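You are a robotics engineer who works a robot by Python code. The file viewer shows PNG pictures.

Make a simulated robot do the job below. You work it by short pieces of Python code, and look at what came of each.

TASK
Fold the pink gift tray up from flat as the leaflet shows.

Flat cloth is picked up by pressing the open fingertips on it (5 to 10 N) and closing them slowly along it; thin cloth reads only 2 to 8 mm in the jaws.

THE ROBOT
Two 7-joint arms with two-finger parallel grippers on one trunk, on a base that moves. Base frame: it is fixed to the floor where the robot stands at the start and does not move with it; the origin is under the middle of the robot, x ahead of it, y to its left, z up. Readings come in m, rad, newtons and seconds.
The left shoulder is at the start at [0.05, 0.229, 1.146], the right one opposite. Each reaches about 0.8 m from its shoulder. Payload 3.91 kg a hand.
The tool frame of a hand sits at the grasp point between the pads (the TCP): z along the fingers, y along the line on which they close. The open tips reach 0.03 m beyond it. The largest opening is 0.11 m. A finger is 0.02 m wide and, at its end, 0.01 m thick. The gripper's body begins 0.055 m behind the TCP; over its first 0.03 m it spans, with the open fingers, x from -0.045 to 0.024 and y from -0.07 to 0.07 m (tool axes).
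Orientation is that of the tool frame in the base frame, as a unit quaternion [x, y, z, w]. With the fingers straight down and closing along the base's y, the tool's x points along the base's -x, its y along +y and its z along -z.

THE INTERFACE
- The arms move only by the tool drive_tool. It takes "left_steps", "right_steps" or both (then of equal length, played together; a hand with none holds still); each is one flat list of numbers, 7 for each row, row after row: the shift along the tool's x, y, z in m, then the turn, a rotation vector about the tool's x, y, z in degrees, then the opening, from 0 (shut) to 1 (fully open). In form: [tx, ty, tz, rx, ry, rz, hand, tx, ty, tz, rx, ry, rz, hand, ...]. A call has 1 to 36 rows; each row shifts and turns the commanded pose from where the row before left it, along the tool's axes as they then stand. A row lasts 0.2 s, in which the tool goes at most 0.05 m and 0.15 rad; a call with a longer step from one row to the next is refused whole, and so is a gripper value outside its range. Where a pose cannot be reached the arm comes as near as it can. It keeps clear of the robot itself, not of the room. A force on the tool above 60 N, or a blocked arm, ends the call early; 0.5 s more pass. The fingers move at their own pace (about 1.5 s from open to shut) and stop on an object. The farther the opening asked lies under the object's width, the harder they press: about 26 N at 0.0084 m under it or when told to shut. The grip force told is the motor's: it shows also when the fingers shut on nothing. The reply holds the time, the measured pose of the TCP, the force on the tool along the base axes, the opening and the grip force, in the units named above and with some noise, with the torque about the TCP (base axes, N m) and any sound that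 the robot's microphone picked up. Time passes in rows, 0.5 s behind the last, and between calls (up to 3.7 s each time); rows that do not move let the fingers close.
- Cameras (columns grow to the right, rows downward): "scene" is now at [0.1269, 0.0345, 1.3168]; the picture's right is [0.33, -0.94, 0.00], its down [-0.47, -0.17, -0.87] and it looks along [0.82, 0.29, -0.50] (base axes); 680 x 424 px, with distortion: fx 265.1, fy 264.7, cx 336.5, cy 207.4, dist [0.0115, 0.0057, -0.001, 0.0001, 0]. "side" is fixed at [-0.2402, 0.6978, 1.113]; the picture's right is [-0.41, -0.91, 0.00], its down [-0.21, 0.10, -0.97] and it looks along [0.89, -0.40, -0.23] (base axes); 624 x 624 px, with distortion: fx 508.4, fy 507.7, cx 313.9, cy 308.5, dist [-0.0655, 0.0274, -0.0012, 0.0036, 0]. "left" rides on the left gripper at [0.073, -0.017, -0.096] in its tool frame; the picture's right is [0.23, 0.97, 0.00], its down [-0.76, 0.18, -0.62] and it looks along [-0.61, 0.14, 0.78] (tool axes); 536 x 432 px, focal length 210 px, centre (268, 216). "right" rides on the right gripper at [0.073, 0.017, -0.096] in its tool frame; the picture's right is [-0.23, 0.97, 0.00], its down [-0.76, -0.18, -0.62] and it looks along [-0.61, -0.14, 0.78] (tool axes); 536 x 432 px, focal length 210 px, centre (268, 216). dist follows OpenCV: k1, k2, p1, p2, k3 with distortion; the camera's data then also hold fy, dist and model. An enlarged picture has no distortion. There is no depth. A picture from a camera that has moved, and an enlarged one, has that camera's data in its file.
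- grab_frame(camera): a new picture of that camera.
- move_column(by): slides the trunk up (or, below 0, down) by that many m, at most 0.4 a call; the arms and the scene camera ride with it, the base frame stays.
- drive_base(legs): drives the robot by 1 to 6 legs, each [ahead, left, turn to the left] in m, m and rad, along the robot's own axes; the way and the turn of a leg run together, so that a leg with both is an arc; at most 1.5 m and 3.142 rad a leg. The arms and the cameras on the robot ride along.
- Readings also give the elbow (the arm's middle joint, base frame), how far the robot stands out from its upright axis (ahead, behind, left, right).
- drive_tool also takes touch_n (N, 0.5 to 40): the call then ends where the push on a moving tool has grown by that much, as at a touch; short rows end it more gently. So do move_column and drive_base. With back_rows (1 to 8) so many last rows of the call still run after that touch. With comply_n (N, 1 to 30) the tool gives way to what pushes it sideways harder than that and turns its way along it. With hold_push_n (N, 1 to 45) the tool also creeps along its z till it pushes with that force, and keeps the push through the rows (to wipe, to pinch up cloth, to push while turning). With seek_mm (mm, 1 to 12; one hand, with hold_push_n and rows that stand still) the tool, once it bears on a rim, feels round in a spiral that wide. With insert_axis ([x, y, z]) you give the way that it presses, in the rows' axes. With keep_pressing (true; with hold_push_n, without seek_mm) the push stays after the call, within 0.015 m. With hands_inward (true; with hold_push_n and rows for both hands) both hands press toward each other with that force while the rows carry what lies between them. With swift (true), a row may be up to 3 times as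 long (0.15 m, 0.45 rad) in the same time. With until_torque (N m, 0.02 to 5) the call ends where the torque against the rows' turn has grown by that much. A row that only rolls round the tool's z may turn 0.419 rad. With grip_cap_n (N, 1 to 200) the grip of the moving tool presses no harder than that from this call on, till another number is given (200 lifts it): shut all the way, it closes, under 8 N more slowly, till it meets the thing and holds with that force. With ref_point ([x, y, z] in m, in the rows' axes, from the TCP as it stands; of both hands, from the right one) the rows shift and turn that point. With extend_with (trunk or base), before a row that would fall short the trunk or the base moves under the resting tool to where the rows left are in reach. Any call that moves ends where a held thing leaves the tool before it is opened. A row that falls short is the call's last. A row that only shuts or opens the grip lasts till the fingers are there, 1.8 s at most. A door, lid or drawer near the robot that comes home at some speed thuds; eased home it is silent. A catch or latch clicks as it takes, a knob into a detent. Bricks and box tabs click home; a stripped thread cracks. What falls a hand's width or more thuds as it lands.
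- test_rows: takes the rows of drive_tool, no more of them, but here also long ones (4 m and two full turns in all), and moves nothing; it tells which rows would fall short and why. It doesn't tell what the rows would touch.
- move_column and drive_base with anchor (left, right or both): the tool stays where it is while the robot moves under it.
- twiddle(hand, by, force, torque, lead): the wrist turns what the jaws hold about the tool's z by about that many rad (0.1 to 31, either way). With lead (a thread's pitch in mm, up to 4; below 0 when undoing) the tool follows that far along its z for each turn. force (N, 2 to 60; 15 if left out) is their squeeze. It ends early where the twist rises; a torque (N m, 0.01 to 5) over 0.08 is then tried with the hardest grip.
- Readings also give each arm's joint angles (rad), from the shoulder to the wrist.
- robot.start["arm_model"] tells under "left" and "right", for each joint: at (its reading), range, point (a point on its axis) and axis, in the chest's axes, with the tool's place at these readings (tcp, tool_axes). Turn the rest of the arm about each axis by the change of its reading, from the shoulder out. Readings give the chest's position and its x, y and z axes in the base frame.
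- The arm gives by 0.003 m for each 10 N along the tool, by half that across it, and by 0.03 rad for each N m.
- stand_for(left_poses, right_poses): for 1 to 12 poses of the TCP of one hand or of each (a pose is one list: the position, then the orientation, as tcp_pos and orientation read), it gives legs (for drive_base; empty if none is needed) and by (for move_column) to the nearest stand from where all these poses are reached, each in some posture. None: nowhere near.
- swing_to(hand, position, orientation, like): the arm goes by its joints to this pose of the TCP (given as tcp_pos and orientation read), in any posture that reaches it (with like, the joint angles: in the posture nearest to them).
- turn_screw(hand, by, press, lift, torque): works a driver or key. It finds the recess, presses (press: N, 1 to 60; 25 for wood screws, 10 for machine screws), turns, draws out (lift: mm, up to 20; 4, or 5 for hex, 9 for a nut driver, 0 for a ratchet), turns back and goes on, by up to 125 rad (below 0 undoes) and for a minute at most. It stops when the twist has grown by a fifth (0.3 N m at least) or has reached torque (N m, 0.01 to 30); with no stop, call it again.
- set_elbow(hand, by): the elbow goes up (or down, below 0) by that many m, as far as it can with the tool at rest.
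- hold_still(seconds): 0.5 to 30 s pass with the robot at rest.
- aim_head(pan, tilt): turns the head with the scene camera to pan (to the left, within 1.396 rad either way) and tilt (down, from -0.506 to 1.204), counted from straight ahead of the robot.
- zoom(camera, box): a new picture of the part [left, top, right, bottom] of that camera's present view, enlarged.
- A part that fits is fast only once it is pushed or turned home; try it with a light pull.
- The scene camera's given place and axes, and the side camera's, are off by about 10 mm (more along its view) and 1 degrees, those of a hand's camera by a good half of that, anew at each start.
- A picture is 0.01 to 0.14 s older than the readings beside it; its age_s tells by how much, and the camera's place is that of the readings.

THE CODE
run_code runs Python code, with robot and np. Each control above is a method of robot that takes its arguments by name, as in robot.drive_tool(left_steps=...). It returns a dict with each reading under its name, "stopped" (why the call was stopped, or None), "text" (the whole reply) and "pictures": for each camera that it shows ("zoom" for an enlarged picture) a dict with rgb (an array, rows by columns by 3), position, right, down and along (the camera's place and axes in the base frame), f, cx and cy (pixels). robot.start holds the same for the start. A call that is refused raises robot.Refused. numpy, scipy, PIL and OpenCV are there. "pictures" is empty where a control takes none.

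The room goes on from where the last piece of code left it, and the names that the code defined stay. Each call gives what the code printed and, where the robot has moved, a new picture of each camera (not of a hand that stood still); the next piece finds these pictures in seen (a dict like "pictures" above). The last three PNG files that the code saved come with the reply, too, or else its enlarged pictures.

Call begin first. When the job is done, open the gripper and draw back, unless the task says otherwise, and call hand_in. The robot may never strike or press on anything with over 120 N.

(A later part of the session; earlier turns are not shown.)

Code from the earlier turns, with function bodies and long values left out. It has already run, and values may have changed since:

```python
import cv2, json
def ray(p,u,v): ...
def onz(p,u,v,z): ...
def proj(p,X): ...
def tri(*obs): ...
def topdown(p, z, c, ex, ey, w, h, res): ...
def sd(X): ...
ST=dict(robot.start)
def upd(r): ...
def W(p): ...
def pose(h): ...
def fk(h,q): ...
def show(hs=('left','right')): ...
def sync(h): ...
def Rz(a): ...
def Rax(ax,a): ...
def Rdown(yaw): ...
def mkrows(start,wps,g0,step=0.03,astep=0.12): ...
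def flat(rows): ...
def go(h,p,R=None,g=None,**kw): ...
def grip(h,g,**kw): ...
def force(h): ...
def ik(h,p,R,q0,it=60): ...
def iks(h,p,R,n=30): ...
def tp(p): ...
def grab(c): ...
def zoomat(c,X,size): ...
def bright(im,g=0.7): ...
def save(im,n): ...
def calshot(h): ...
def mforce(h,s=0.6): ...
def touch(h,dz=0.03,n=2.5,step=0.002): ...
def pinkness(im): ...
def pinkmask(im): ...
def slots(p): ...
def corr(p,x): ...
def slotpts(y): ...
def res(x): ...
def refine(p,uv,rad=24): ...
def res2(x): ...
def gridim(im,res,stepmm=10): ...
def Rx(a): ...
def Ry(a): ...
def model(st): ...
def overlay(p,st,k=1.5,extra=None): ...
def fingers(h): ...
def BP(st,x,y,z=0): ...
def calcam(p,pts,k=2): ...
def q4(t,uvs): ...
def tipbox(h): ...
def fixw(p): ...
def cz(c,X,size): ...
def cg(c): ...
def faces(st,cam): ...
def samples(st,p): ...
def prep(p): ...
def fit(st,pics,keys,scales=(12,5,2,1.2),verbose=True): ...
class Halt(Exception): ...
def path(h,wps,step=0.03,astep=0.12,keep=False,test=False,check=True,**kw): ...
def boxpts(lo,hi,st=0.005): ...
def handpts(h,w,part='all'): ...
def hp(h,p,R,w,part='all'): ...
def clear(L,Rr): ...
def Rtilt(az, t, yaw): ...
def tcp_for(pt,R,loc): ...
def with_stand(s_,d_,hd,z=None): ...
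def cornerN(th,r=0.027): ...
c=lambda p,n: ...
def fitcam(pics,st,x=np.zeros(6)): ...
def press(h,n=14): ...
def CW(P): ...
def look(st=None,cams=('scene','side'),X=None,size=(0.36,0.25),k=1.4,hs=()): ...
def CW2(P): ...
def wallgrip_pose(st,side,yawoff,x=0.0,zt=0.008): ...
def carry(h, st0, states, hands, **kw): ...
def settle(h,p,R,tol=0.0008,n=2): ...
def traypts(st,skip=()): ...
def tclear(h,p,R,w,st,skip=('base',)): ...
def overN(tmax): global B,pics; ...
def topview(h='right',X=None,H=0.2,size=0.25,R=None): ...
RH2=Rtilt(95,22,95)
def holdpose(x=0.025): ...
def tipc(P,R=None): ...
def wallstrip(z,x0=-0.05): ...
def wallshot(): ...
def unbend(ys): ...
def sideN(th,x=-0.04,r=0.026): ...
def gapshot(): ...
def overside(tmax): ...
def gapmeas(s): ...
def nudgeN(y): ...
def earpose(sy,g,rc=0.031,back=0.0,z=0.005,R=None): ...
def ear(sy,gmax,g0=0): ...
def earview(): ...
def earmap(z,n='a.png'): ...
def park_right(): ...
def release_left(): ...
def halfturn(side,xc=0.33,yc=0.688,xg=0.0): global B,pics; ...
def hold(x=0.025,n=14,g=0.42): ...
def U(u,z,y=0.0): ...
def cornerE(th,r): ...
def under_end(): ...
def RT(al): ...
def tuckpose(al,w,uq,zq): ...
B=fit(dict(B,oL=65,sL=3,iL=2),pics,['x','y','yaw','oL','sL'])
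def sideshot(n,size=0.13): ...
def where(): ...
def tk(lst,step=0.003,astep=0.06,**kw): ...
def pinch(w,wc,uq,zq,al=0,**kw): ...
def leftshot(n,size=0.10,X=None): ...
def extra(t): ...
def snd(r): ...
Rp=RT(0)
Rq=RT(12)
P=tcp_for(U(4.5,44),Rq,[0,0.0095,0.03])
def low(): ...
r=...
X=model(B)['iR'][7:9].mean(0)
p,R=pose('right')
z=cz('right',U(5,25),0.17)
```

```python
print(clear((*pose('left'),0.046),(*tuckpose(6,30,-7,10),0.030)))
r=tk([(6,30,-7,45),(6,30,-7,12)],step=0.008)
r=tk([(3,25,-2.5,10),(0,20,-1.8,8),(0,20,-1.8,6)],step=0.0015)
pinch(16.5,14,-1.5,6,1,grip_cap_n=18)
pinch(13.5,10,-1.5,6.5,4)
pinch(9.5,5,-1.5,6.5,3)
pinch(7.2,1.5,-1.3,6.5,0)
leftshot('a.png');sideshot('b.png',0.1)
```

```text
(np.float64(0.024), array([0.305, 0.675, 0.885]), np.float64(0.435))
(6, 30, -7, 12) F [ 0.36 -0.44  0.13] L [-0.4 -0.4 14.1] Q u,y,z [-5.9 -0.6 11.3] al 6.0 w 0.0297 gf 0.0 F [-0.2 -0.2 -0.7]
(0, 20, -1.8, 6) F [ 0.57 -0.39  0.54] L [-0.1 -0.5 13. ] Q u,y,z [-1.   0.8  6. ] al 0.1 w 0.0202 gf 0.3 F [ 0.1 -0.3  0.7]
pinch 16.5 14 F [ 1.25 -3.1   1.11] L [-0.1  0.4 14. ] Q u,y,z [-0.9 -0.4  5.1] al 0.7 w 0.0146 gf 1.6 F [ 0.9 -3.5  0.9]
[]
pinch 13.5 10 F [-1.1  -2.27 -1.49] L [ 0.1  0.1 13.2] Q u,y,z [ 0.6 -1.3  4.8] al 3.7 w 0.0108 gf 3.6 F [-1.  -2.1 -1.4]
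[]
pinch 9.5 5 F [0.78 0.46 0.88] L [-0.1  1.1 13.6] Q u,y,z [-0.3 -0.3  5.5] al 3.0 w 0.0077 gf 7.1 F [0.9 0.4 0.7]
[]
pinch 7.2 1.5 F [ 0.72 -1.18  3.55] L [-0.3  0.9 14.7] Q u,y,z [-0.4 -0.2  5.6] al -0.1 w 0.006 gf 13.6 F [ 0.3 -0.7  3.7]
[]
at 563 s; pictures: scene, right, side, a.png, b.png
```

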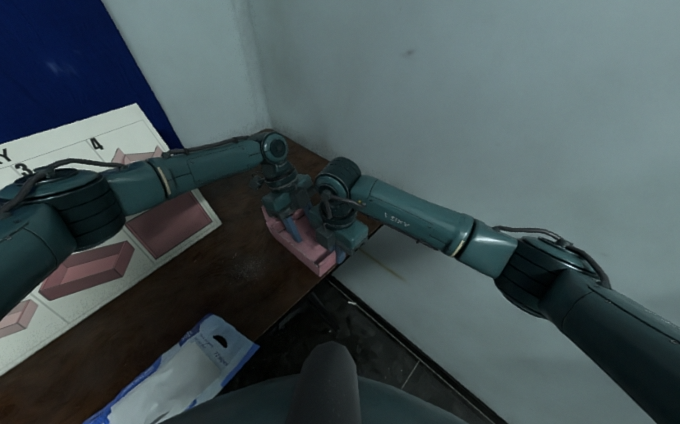

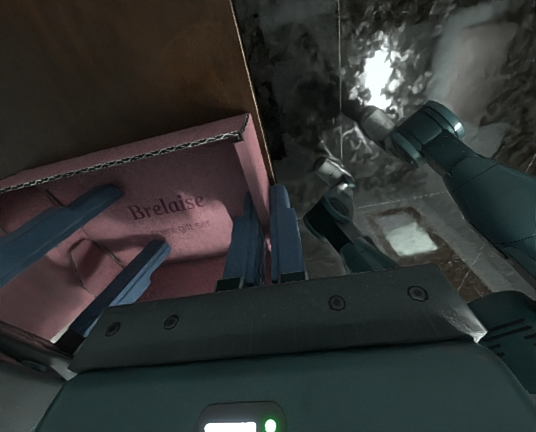

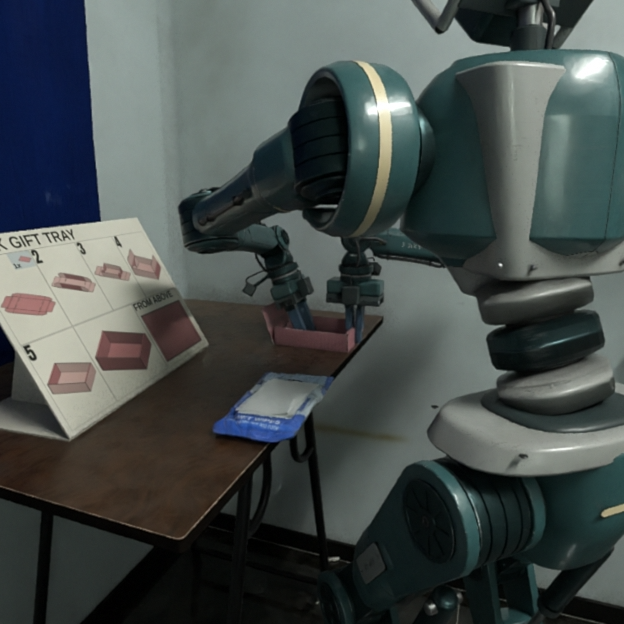

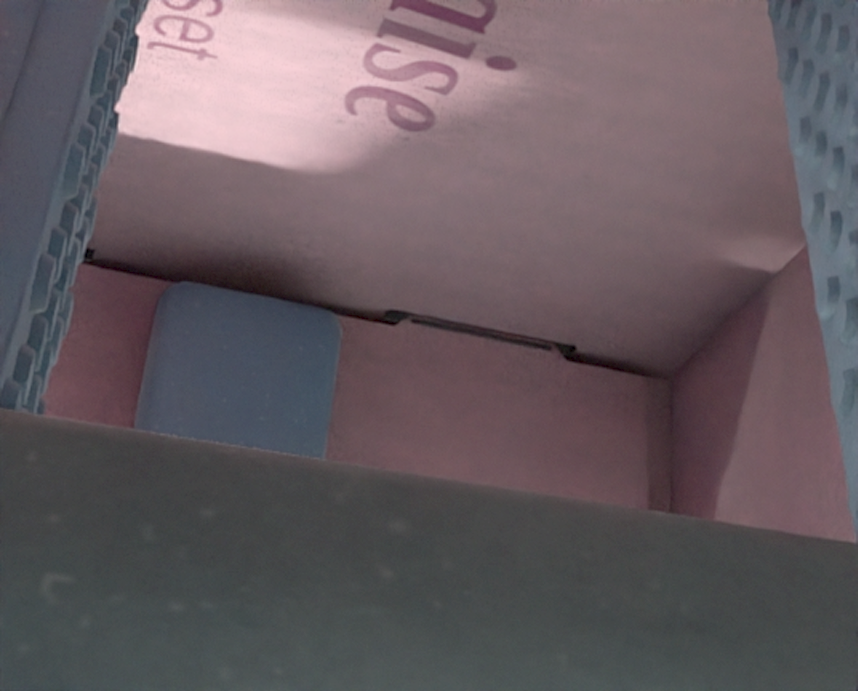

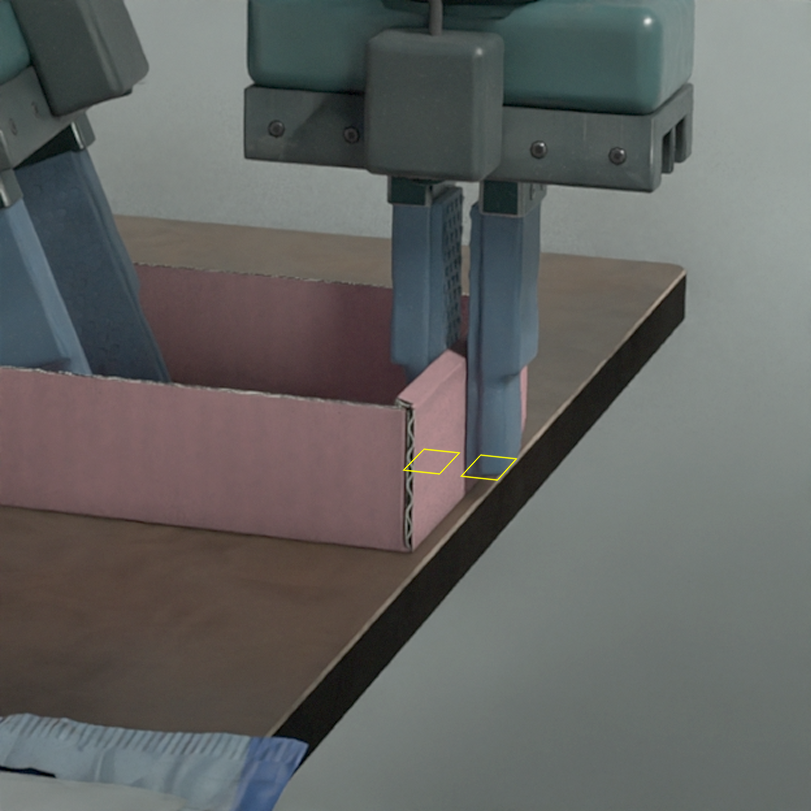

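```python
pinch(8,8,-1.5,6.5,0);leftshot('a.png')
print(clear((*pose('left'),0.046),(*tuckpose(-3,8.5,-3.2,8),0.0085)))
pinch(8.5,8.5,-3.0,8.5,-3)
pinch(8.0,4.5,-3.0,8.5,-3);leftshot('b.png')
pinch(8.0,4.5,-3.0,5.5,-3)
pinch(8.0,4.5,-3.0,3.0,-3);leftshot('c.png')
```

```text
pinch 8 8 F [0.46 0.16 0.13] L [-0.  -0.6 13.9] Q u,y,z [-2.  -0.7  5. ] al 0.0 w 0.0081 gf 0.0 F [-0.3  0.5  0.5]
[]
(np.float64(0.017), array([0.305, 0.683, 0.886]), np.float64(0.435))
pinch 8.5 8.5 F [ 0.44 -0.11 -0.24] L [-0.6  0.3 14.2] Q u,y,z [-2.1 -0.7  7.3] al -3.1 w 0.008 gf 0.5 F [ 0.4 -0.1  0.5]
[]
pinch 8.0 4.5 F [1.24 0.21 1.39] L [-0.1  1.1 14.3] Q u,y,z [-0.8 -0.6  7.2] al -2.3 w 0.0065 gf 15.2 F [ 0.6 -0.2  0.9]
[]
pinch 8.0 4.5 F [ 1.62 -0.91  5.51] L [ 0.2  1.8 13.3] Q u,y,z [-0.6 -0.6  7.1] al -2.3 w 0.0061 gf 15.0 F [ 2.1 -1.4  5.5]
[]
pinch 8.0 4.5 F [ 2.54  0.77 11.01] L [-0.5  1.3 12.9] Q u,y,z [-0.7 -0.6  7.1] al -2.3 w 0.0061 gf 15.2 F [2.3 1.4 9.8]
[]
at 572 s; pictures: scene, side, a.png, b.png, c.png
```

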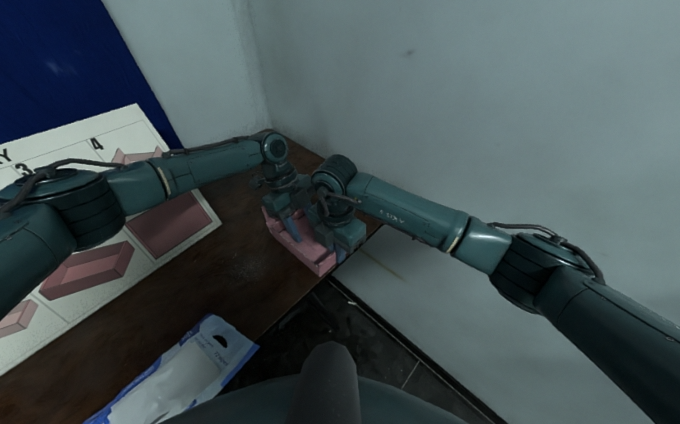

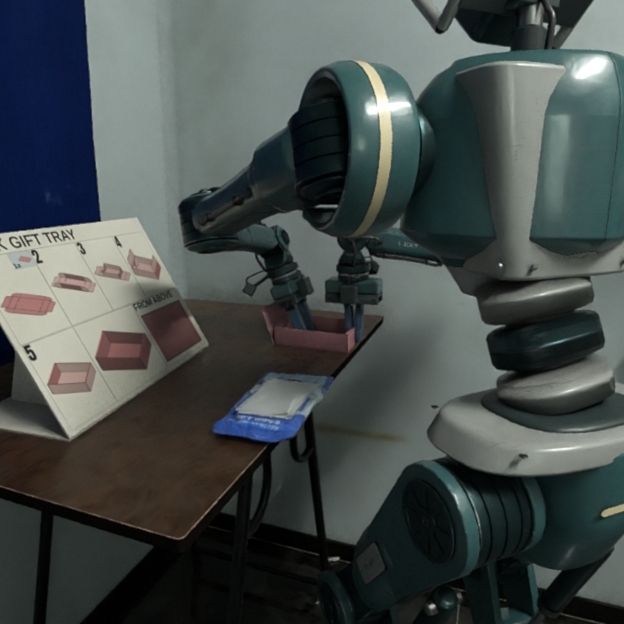

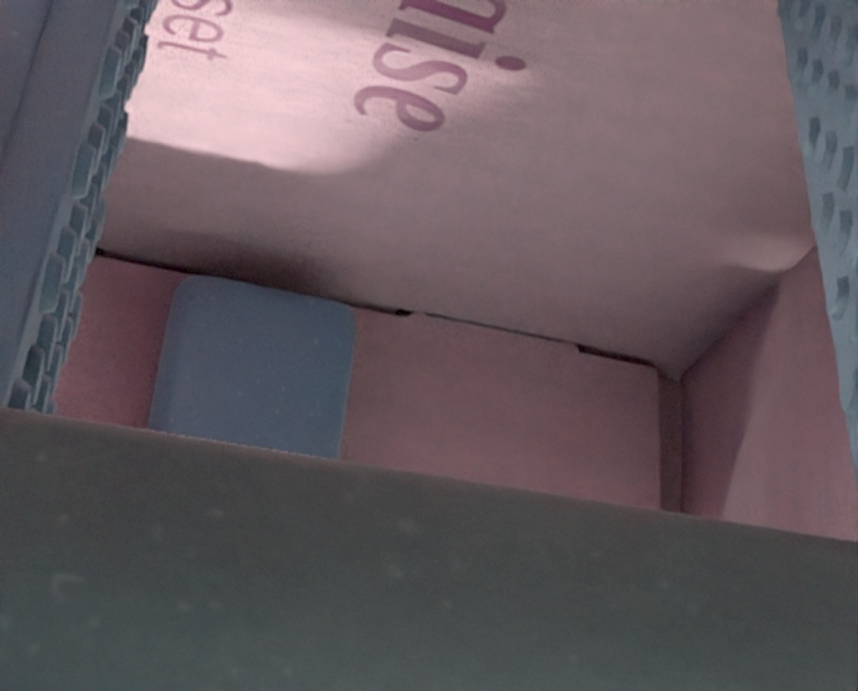

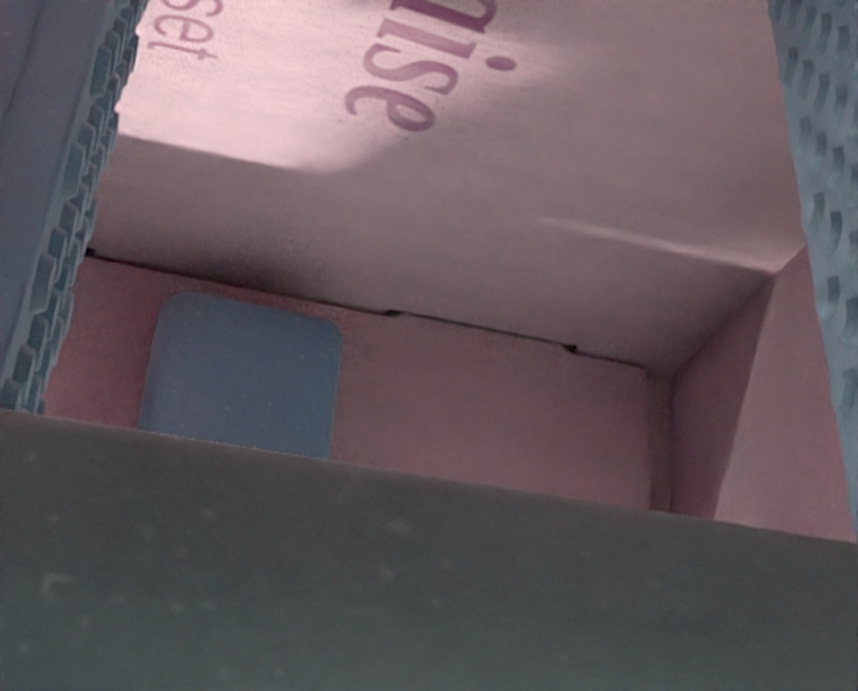

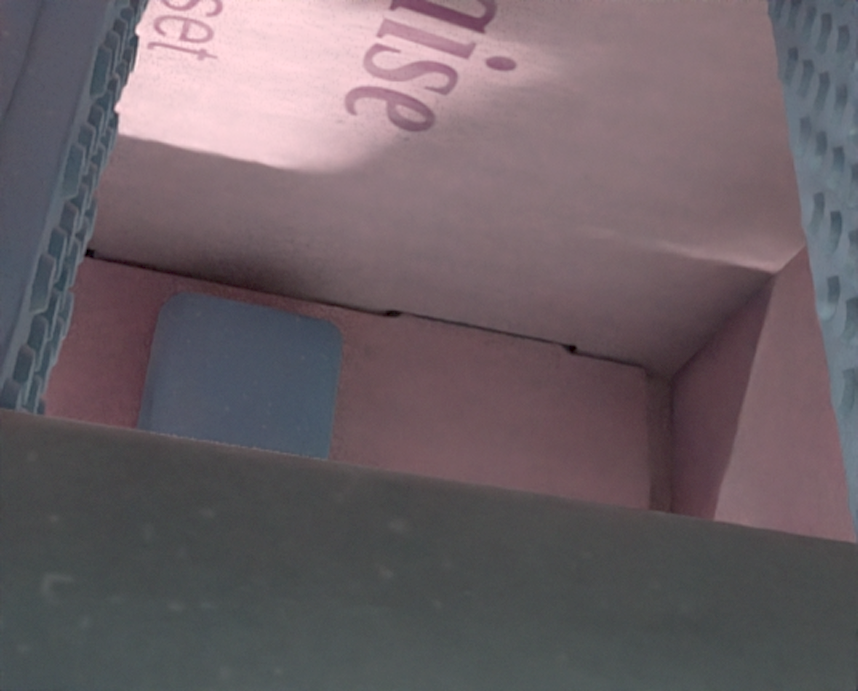

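```python
pinch(8.0,4.5,-3.0,7.5,-3)
pinch(8.5,8.5,-3.0,8,-3);leftshot('a.png')
pinch(16,16,-6,8,-1)
path('right',[tuckpose(0,16,-6,30),tuckpose(3,16,-6,52),tuckpose(15,16,-25,70)],step=0.008,keep=True)
upd(robot.hold_still(seconds=2));snd(ST)
leftshot('b.png');sideshot('c.png',0.1)
```

```text
pinch 8.0 4.5 F [ 1.67 -0.2   0.7 ] L [-1.3  0.5 13.5] Q u,y,z [-0.7 -0.5  7.2] al -2.4 w 0.0062 gf 15.4 F [ 1.8 -0.3  1.4]
[]
pinch 8.5 8.5 F [-0.59 -0.41  0.17] L [-0.3  1.  14.3] Q u,y,z [-3.   0.2  8. ] al -3.0 w 0.0091 gf 0.1 F [-0.4 -0.7  0.2]
[]
pinch 16 16 F [0.04 0.06 0.22] L [-1.   1.6 14.4] Q u,y,z [-4.6 -0.9  6.8] al -1.1 w 0.0157 gf 0.1 F [-0.1 -0.3 -0.4]
[]
at 581 s; pictures: scene, right, side, a.png, b.png, c.png
```

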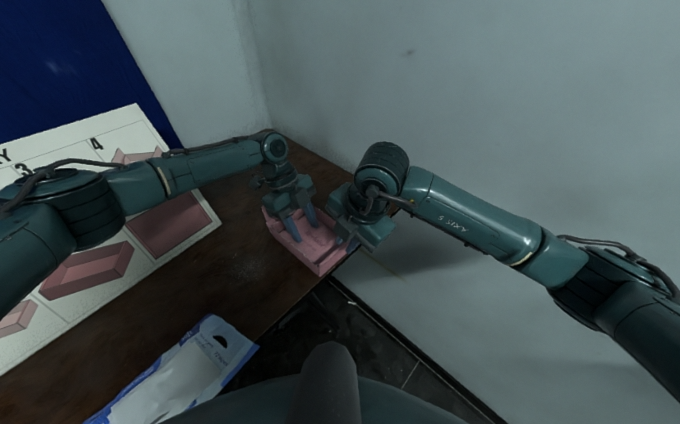

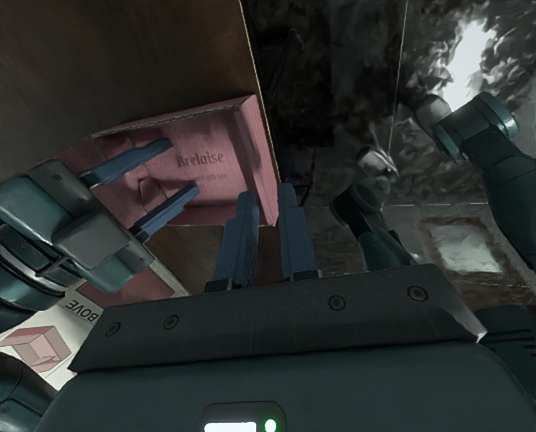

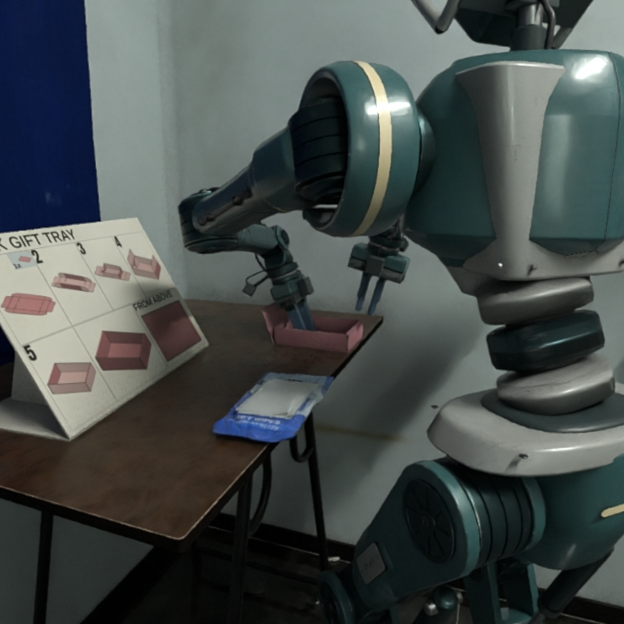

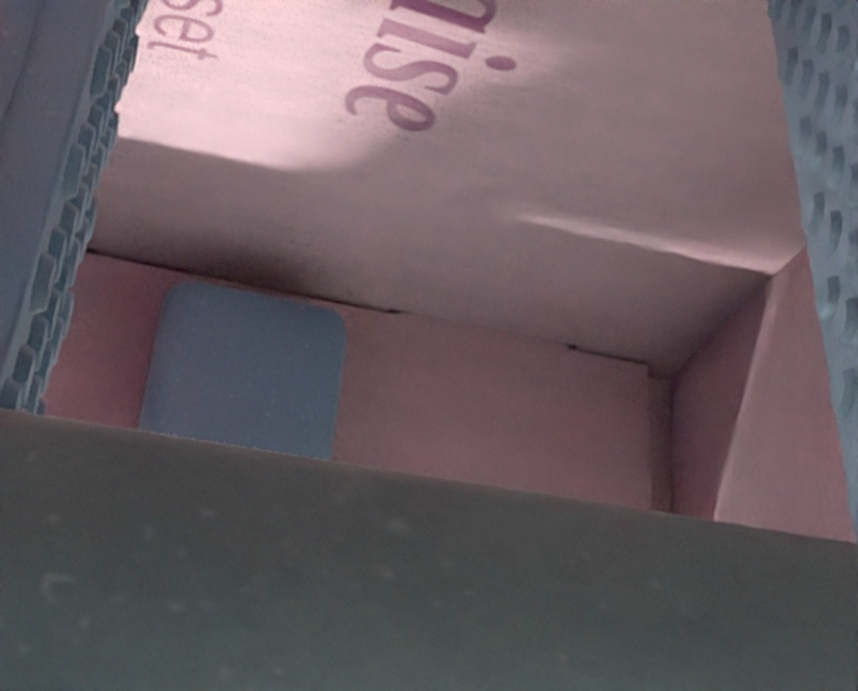

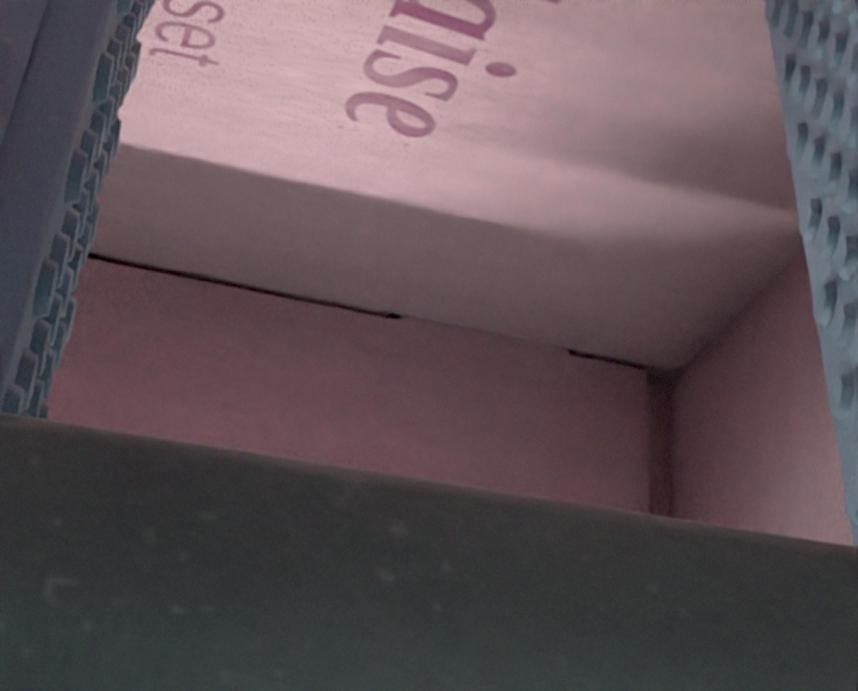

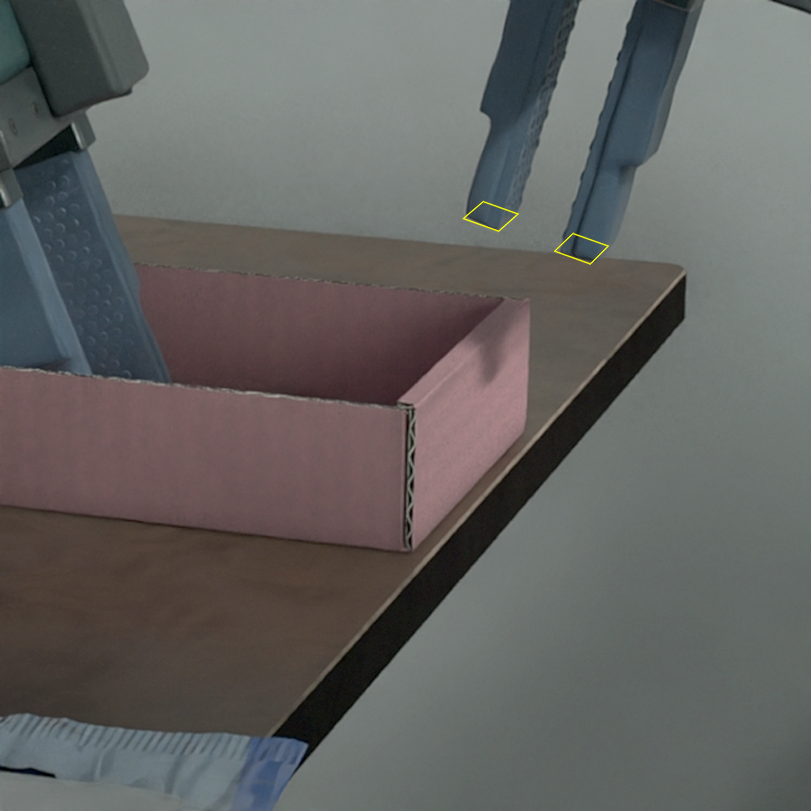

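```python
B.update(oL=89.5,sL=92,iL=88)
go('right',*tuckpose(45,16,-130,75),keep=True);show(['right'])
print(clear((*wallgrip_pose(B,'N',0),0.03),(*pose('right'),0.016)))
release_left()
halfturn('N',yc=0.69)
z=cz('scene',BP(B,0.07,0,0.015),0.16);save(bright(cv2.resize(z['rgb'],None,fx=1.5,fy=1.5)),'c.png')
```

```text
right p [0.3302 0.462  0.8835] z [-0.005  0.709 -0.705] y [ 0.006 -0.705 -0.709] F [-0.1  0.3  0.3] w 0.0157 gf 0.2 elb [0.412 0.041 0.984] q [ 0.48  0.98 -0.94  2.4  -2.46  0.98  1.95]
t 582.4 stopped None
(np.float64(0.146), array([0.34 , 0.496, 0.875]), np.float64(0.456))
left p [0.3847 0.6859 0.8197] z [-0.008  0.001 -1.   ] y [ 1.     0.003 -0.008] F [ 0.1 -0.3 -0.2] w 0.0016 gf 13.4 elb [0.097 0.725 1.079] q [ 1.37  0.12 -1.68  1.01  1.47 -1.36 -1.37]
t 590.4 stopped None
left p [0.2754 0.6895 0.8221] z [ 0.001  0.002 -1.   ] y [-1.     0.002 -0.001] F [-0.7  0.6 -0.2] w 0.0016 gf 13.6 elb [-0.003  0.785  1.06 ] q [ 1.26  0.5  -1.58  1.59  1.3  -1.42  1.97]
t 601.0 stopped None
{'x': 0.3316, 'y': 0.6872, 'yaw': 89.6, 'wN': 88.7, 'wP': 90.0, 'eRP': 90.0, 'eRN': 90.0, 'eLN': 90.0, 'eLP': 90.0, 'oL': 64.7, 'sL': 3.1, 'iL': 2.0, 'oR': 89.5, 'sR': 92.0, 'iR': 88.0} med 1.02 n 621
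at 610 s; pictures: scene, right, left, side, a.png, b.png, c.png
```

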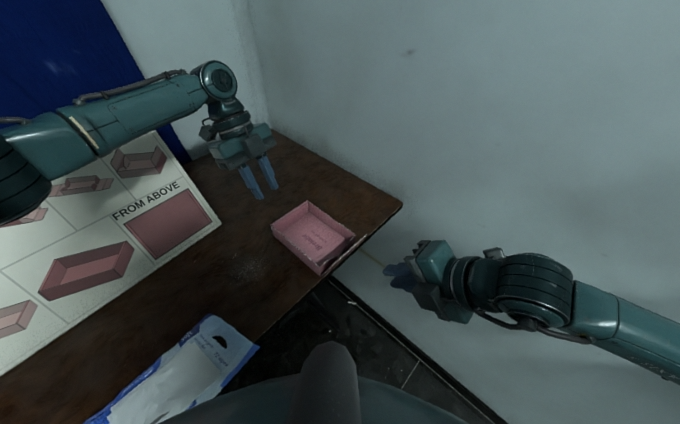

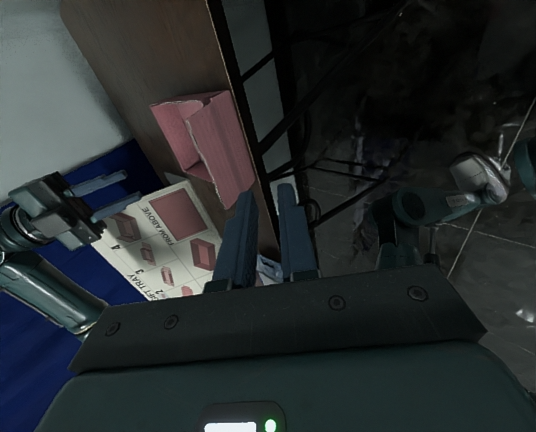

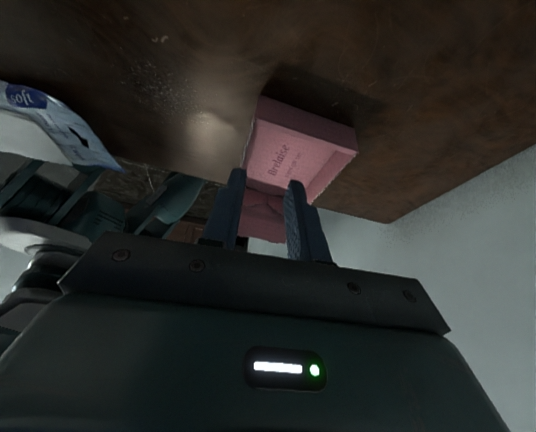

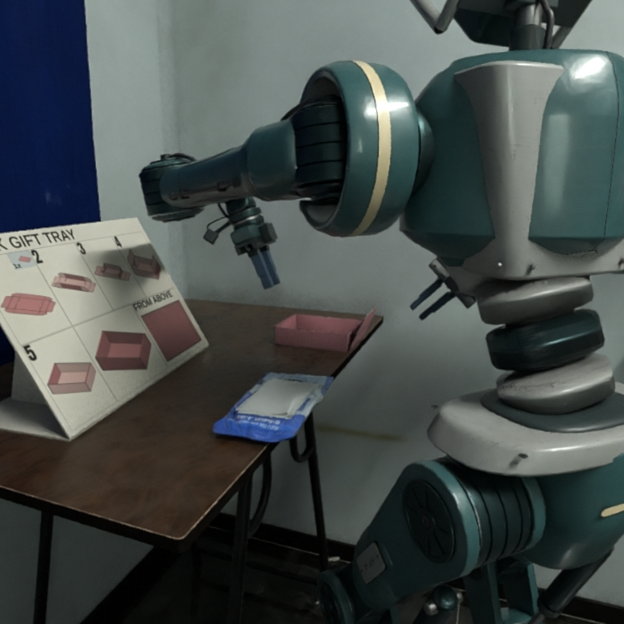

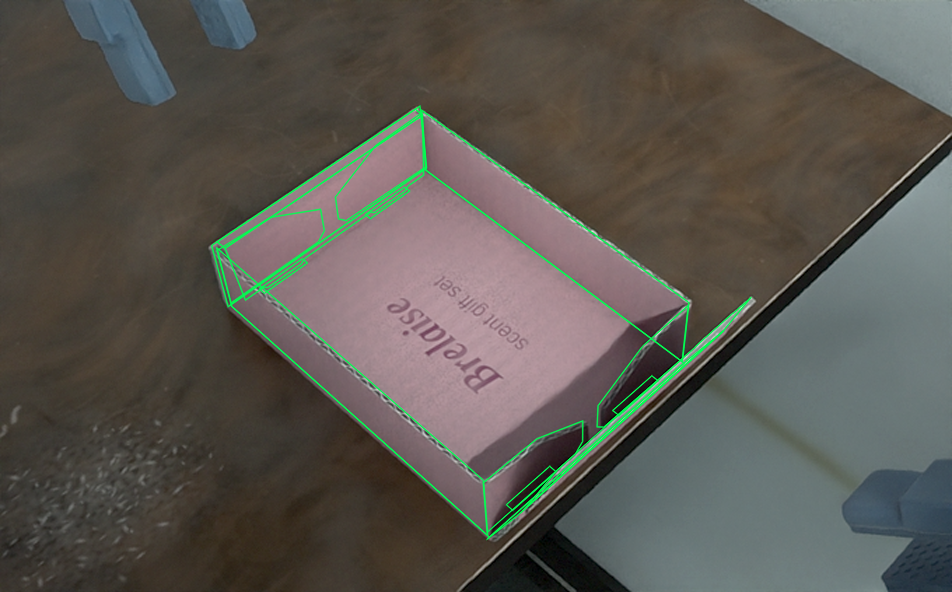

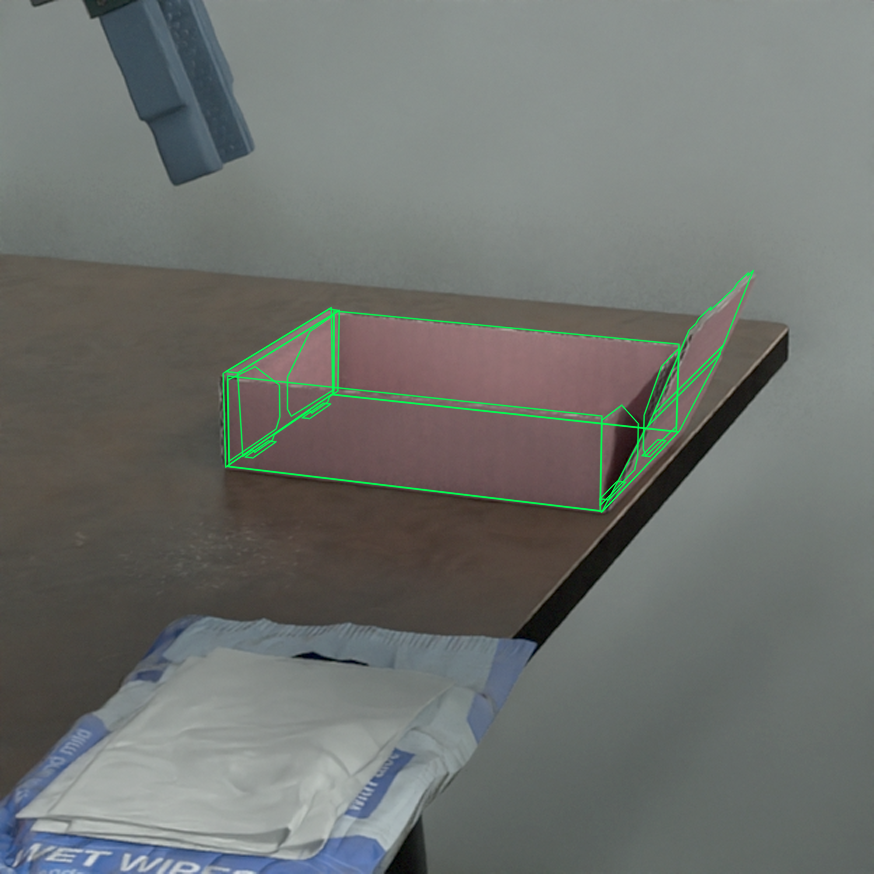

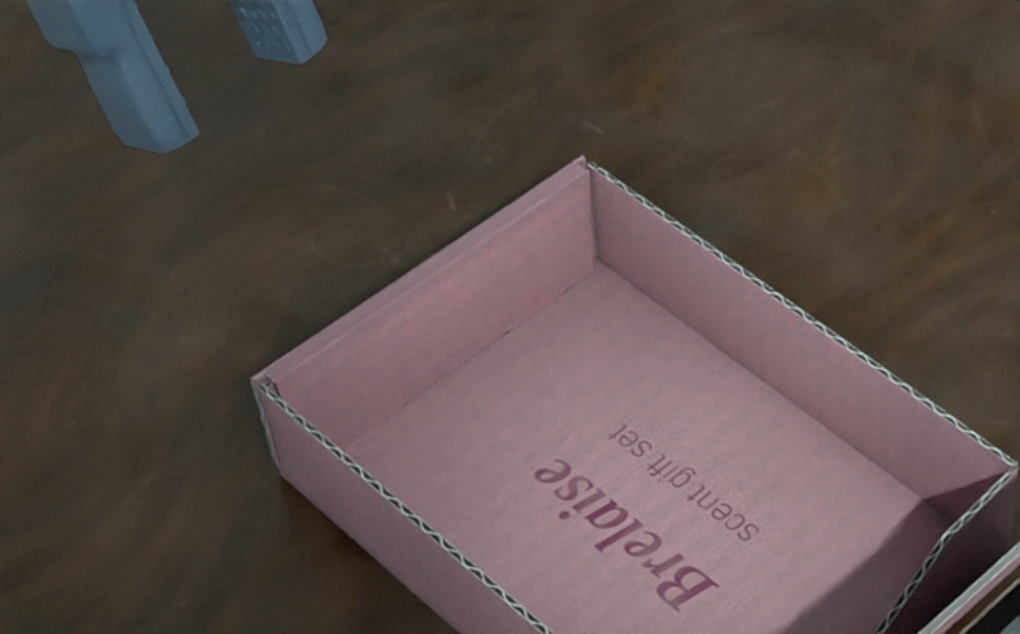

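```python
print(tclear('left',holdpose(0.035),RH2,0.046,B))
hold(0.035)
go('right',*tuckpose(55,30,-85,30),g=30/110);settle('right',*tuckpose(55,30,-85,30))
pics=look(None,size=(0.36,0.30));b=fit(B,pics,['x','y','yaw']);B.update(x=b['x'],y=b['y'],yaw=b['yaw'])
r=tk([(55,30,-55,30)],step=0.012)
r=tk([(55,30,-22,30)],step=0.005)
r=tk([(55,30,-4,29)]);sideshot('a.png')
r=tk([(50,30,-2.5,29),(42,30,-2,29),(35,30,-2,28.5)])
r=tk([(28,30,-2,28),(21,30,-2,27.5),(15,30,-2,27)]);sideshot('b.png')
z=cz('right',U(10,30),0.16);save(bright(cv2.resize(z['rgb'],None,fx=1.6,fy=1.6)),'c.png')
```

```text
{}
STOP stopped in row 6 (left hand): the force on the tool changed by as much as was asked; the commanded pose now li
touch [0.3342 0.7235 0.8141] F [ 0.   -0.26  0.37]
press [0.3343 0.7235 0.8136] [-2.6  0.4 14.2] None
{'x': 0.3318, 'y': 0.6872, 'yaw': 89.6, 'wN': 88.7, 'wP': 90.0, 'eRP': 90.0, 'eRN': 90.0, 'eLN': 90.0, 'eLP': 90.0, 'oL': 64.7, 'sL': 3.1, 'iL': 2.0, 'oR': 89.5, 'sR': 92.0, 'iR': 88.0} med 1.05 n 531
(55, 30, -55, 30) F [-0.05 -0.03  0.17] L [-2.2  0.7 13.9] Q u,y,z [-55.4   0.1  29.4] al 54.8 w 0.0301 gf 0.1 F [-0.3  0.7  0.4]
(55, 30, -22, 30) F [ 0.55 -0.31 -0.04] L [-2.5  0.7 14. ] Q u,y,z [-23.5  -0.6  29.3] al 54.8 w 0.03 gf 0.0 F [ 0.6 -0.8 -0.5]
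(55, 30, -4, 29) F [-0.1  -2.54  0.14] L [-1.1  1.  12.9] Q u,y,z [-3.7 -0.3 29.5] al 54.8 w 0.0296 gf 0.0 F [-1.  -3.9  0.1]
(35, 30, -2, 28.5) F [-0.81 -0.1   1.92] L [-1.9  0.2 12.6] Q u,y,z [-4.2 -1.  29.2] al 35.0 w 0.0297 gf 0.4 F [-0.5 -0.2  1.9]
(15, 30, -2, 27) F [-0.22 -0.1   1.15] L [-1.4  0.3 14. ] Q u,y,z [ 0.1  0.3 28.8] al 15.0 w 0.0298 gf 0.1 F [-0.4  0.2  1.3]
at 632 s; pictures: scene, right, left, side, a.png, b.png, c.png
```

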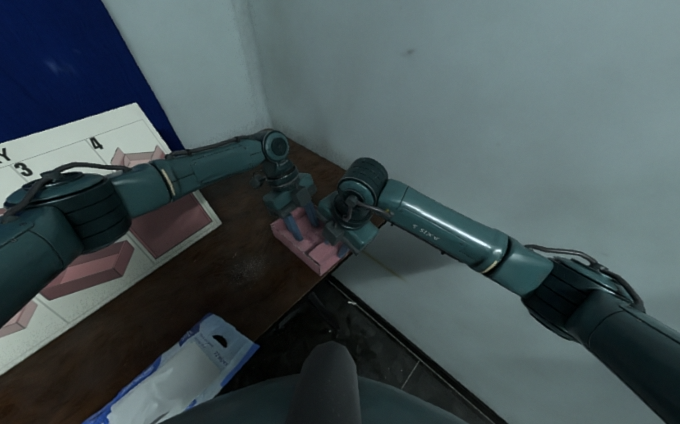

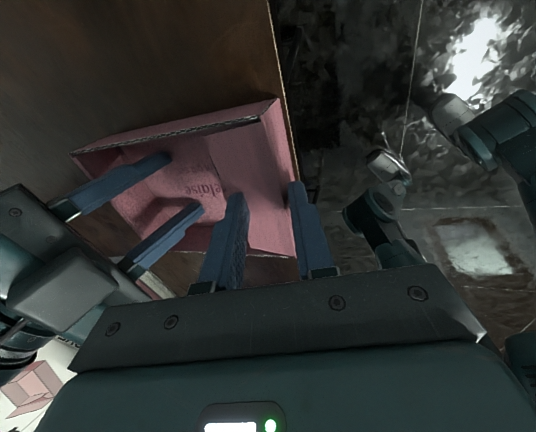

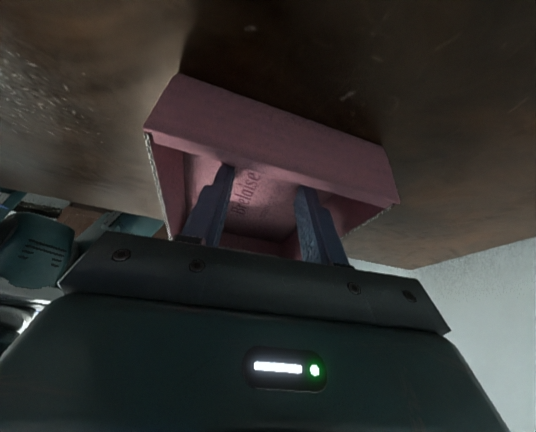

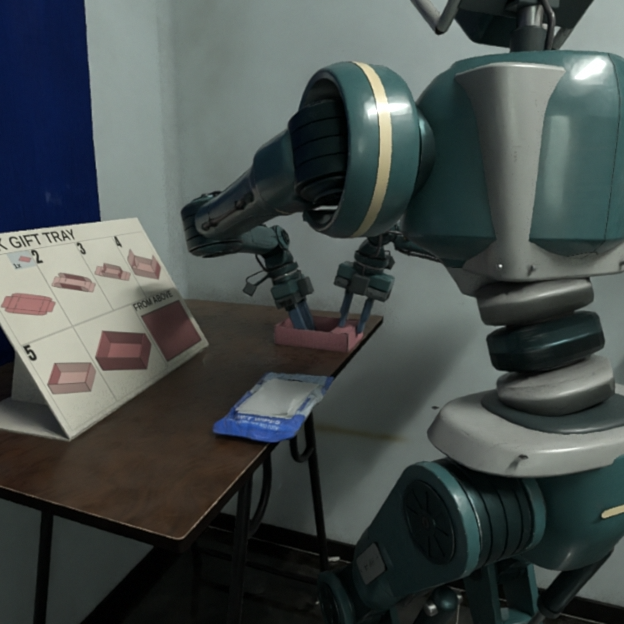

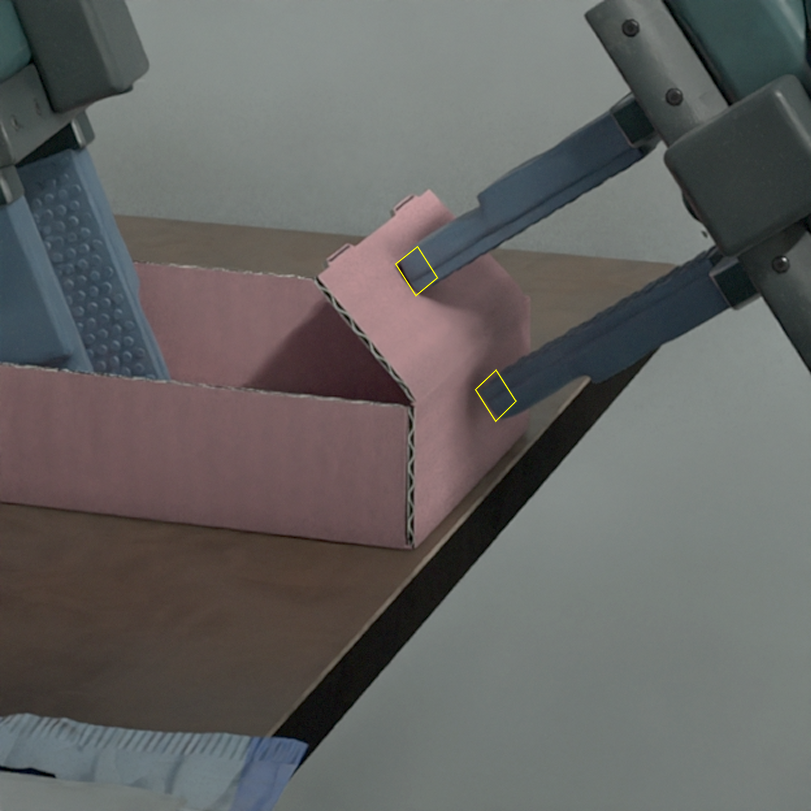

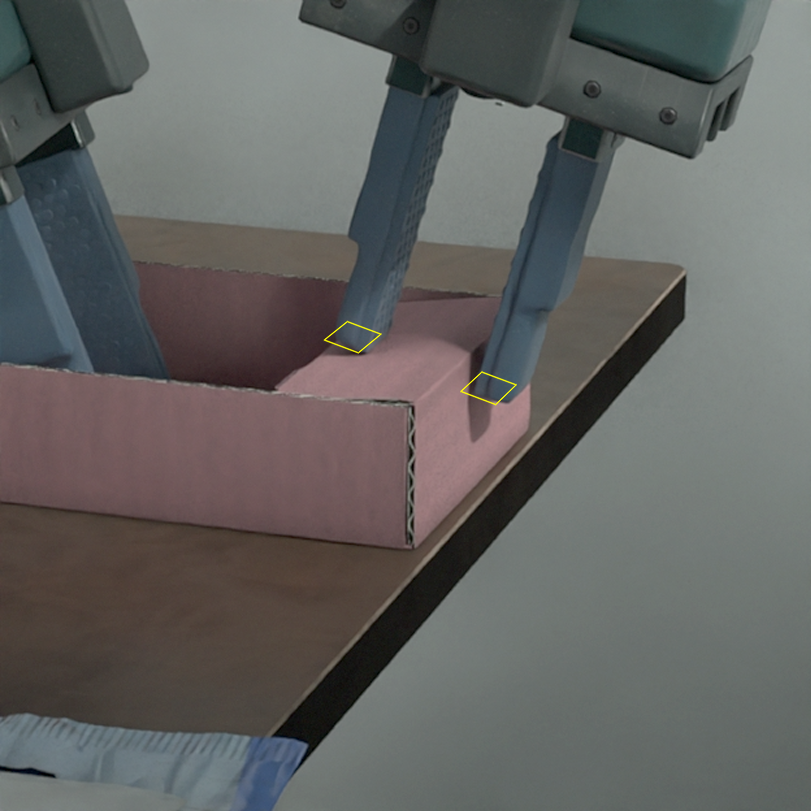

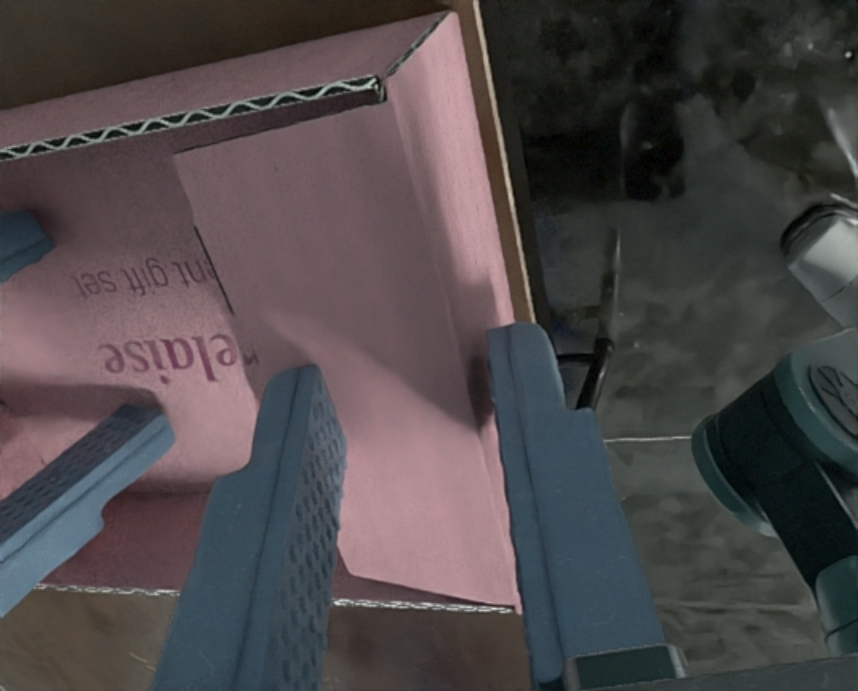

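```python
r=tk([(11,30,-1,24),(8,30,-1,20)])
r=tk([(7,26,-1,19.5),(5,22,-1,19)],step=0.001)
r=tk([(3,22,-1,15),(2,22,-1,11)],step=0.002)
r=tk([(1,19,-1,9),(0,19,-1,5.5)],step=0.0015)
leftshot('a.png',0.14,U(10,10));sideshot('b.png')
z=cz('right',U(10,20),0.16);save(bright(cv2.resize(z['rgb'],None,fx=1.6,fy=1.6)),'c.png')
```

```text
(8, 30, -1, 20) F [ 0.57 -2.84  3.42] L [-1.3  1.4 13.5] Q u,y,z [-0.8 -0.  20.7] al 7.9 w 0.0302 gf 0.9 F [ 0.5 -2.8  2.8]
(5, 22, -1, 19) F [-0.84 -0.62  3.48] L [-1.2  1.4 13.3] Q u,y,z [-1.2 -0.8 20.3] al 5.4 w 0.0223 gf 1.4 F [-0.7 -0.1  2.5]
(2, 22, -1, 11) F [-0.26 -0.32  2.57] L [-1.8  1.9 13.8] Q u,y,z [-1.7  0.3 12.6] al 1.9 w 0.0222 gf 0.5 F [-0.4 -1.1  3.6]
(0, 19, -1, 5.5) F [1.44 0.56 2.54] L [-2.6  1.4 13.4] Q u,y,z [-1.1  0.4  7.1] al -0.1 w 0.0199 gf 1.3 F [1.4 0.8 2.1]
at 641 s; pictures: scene, right, side, a.png, b.png, c.png
```

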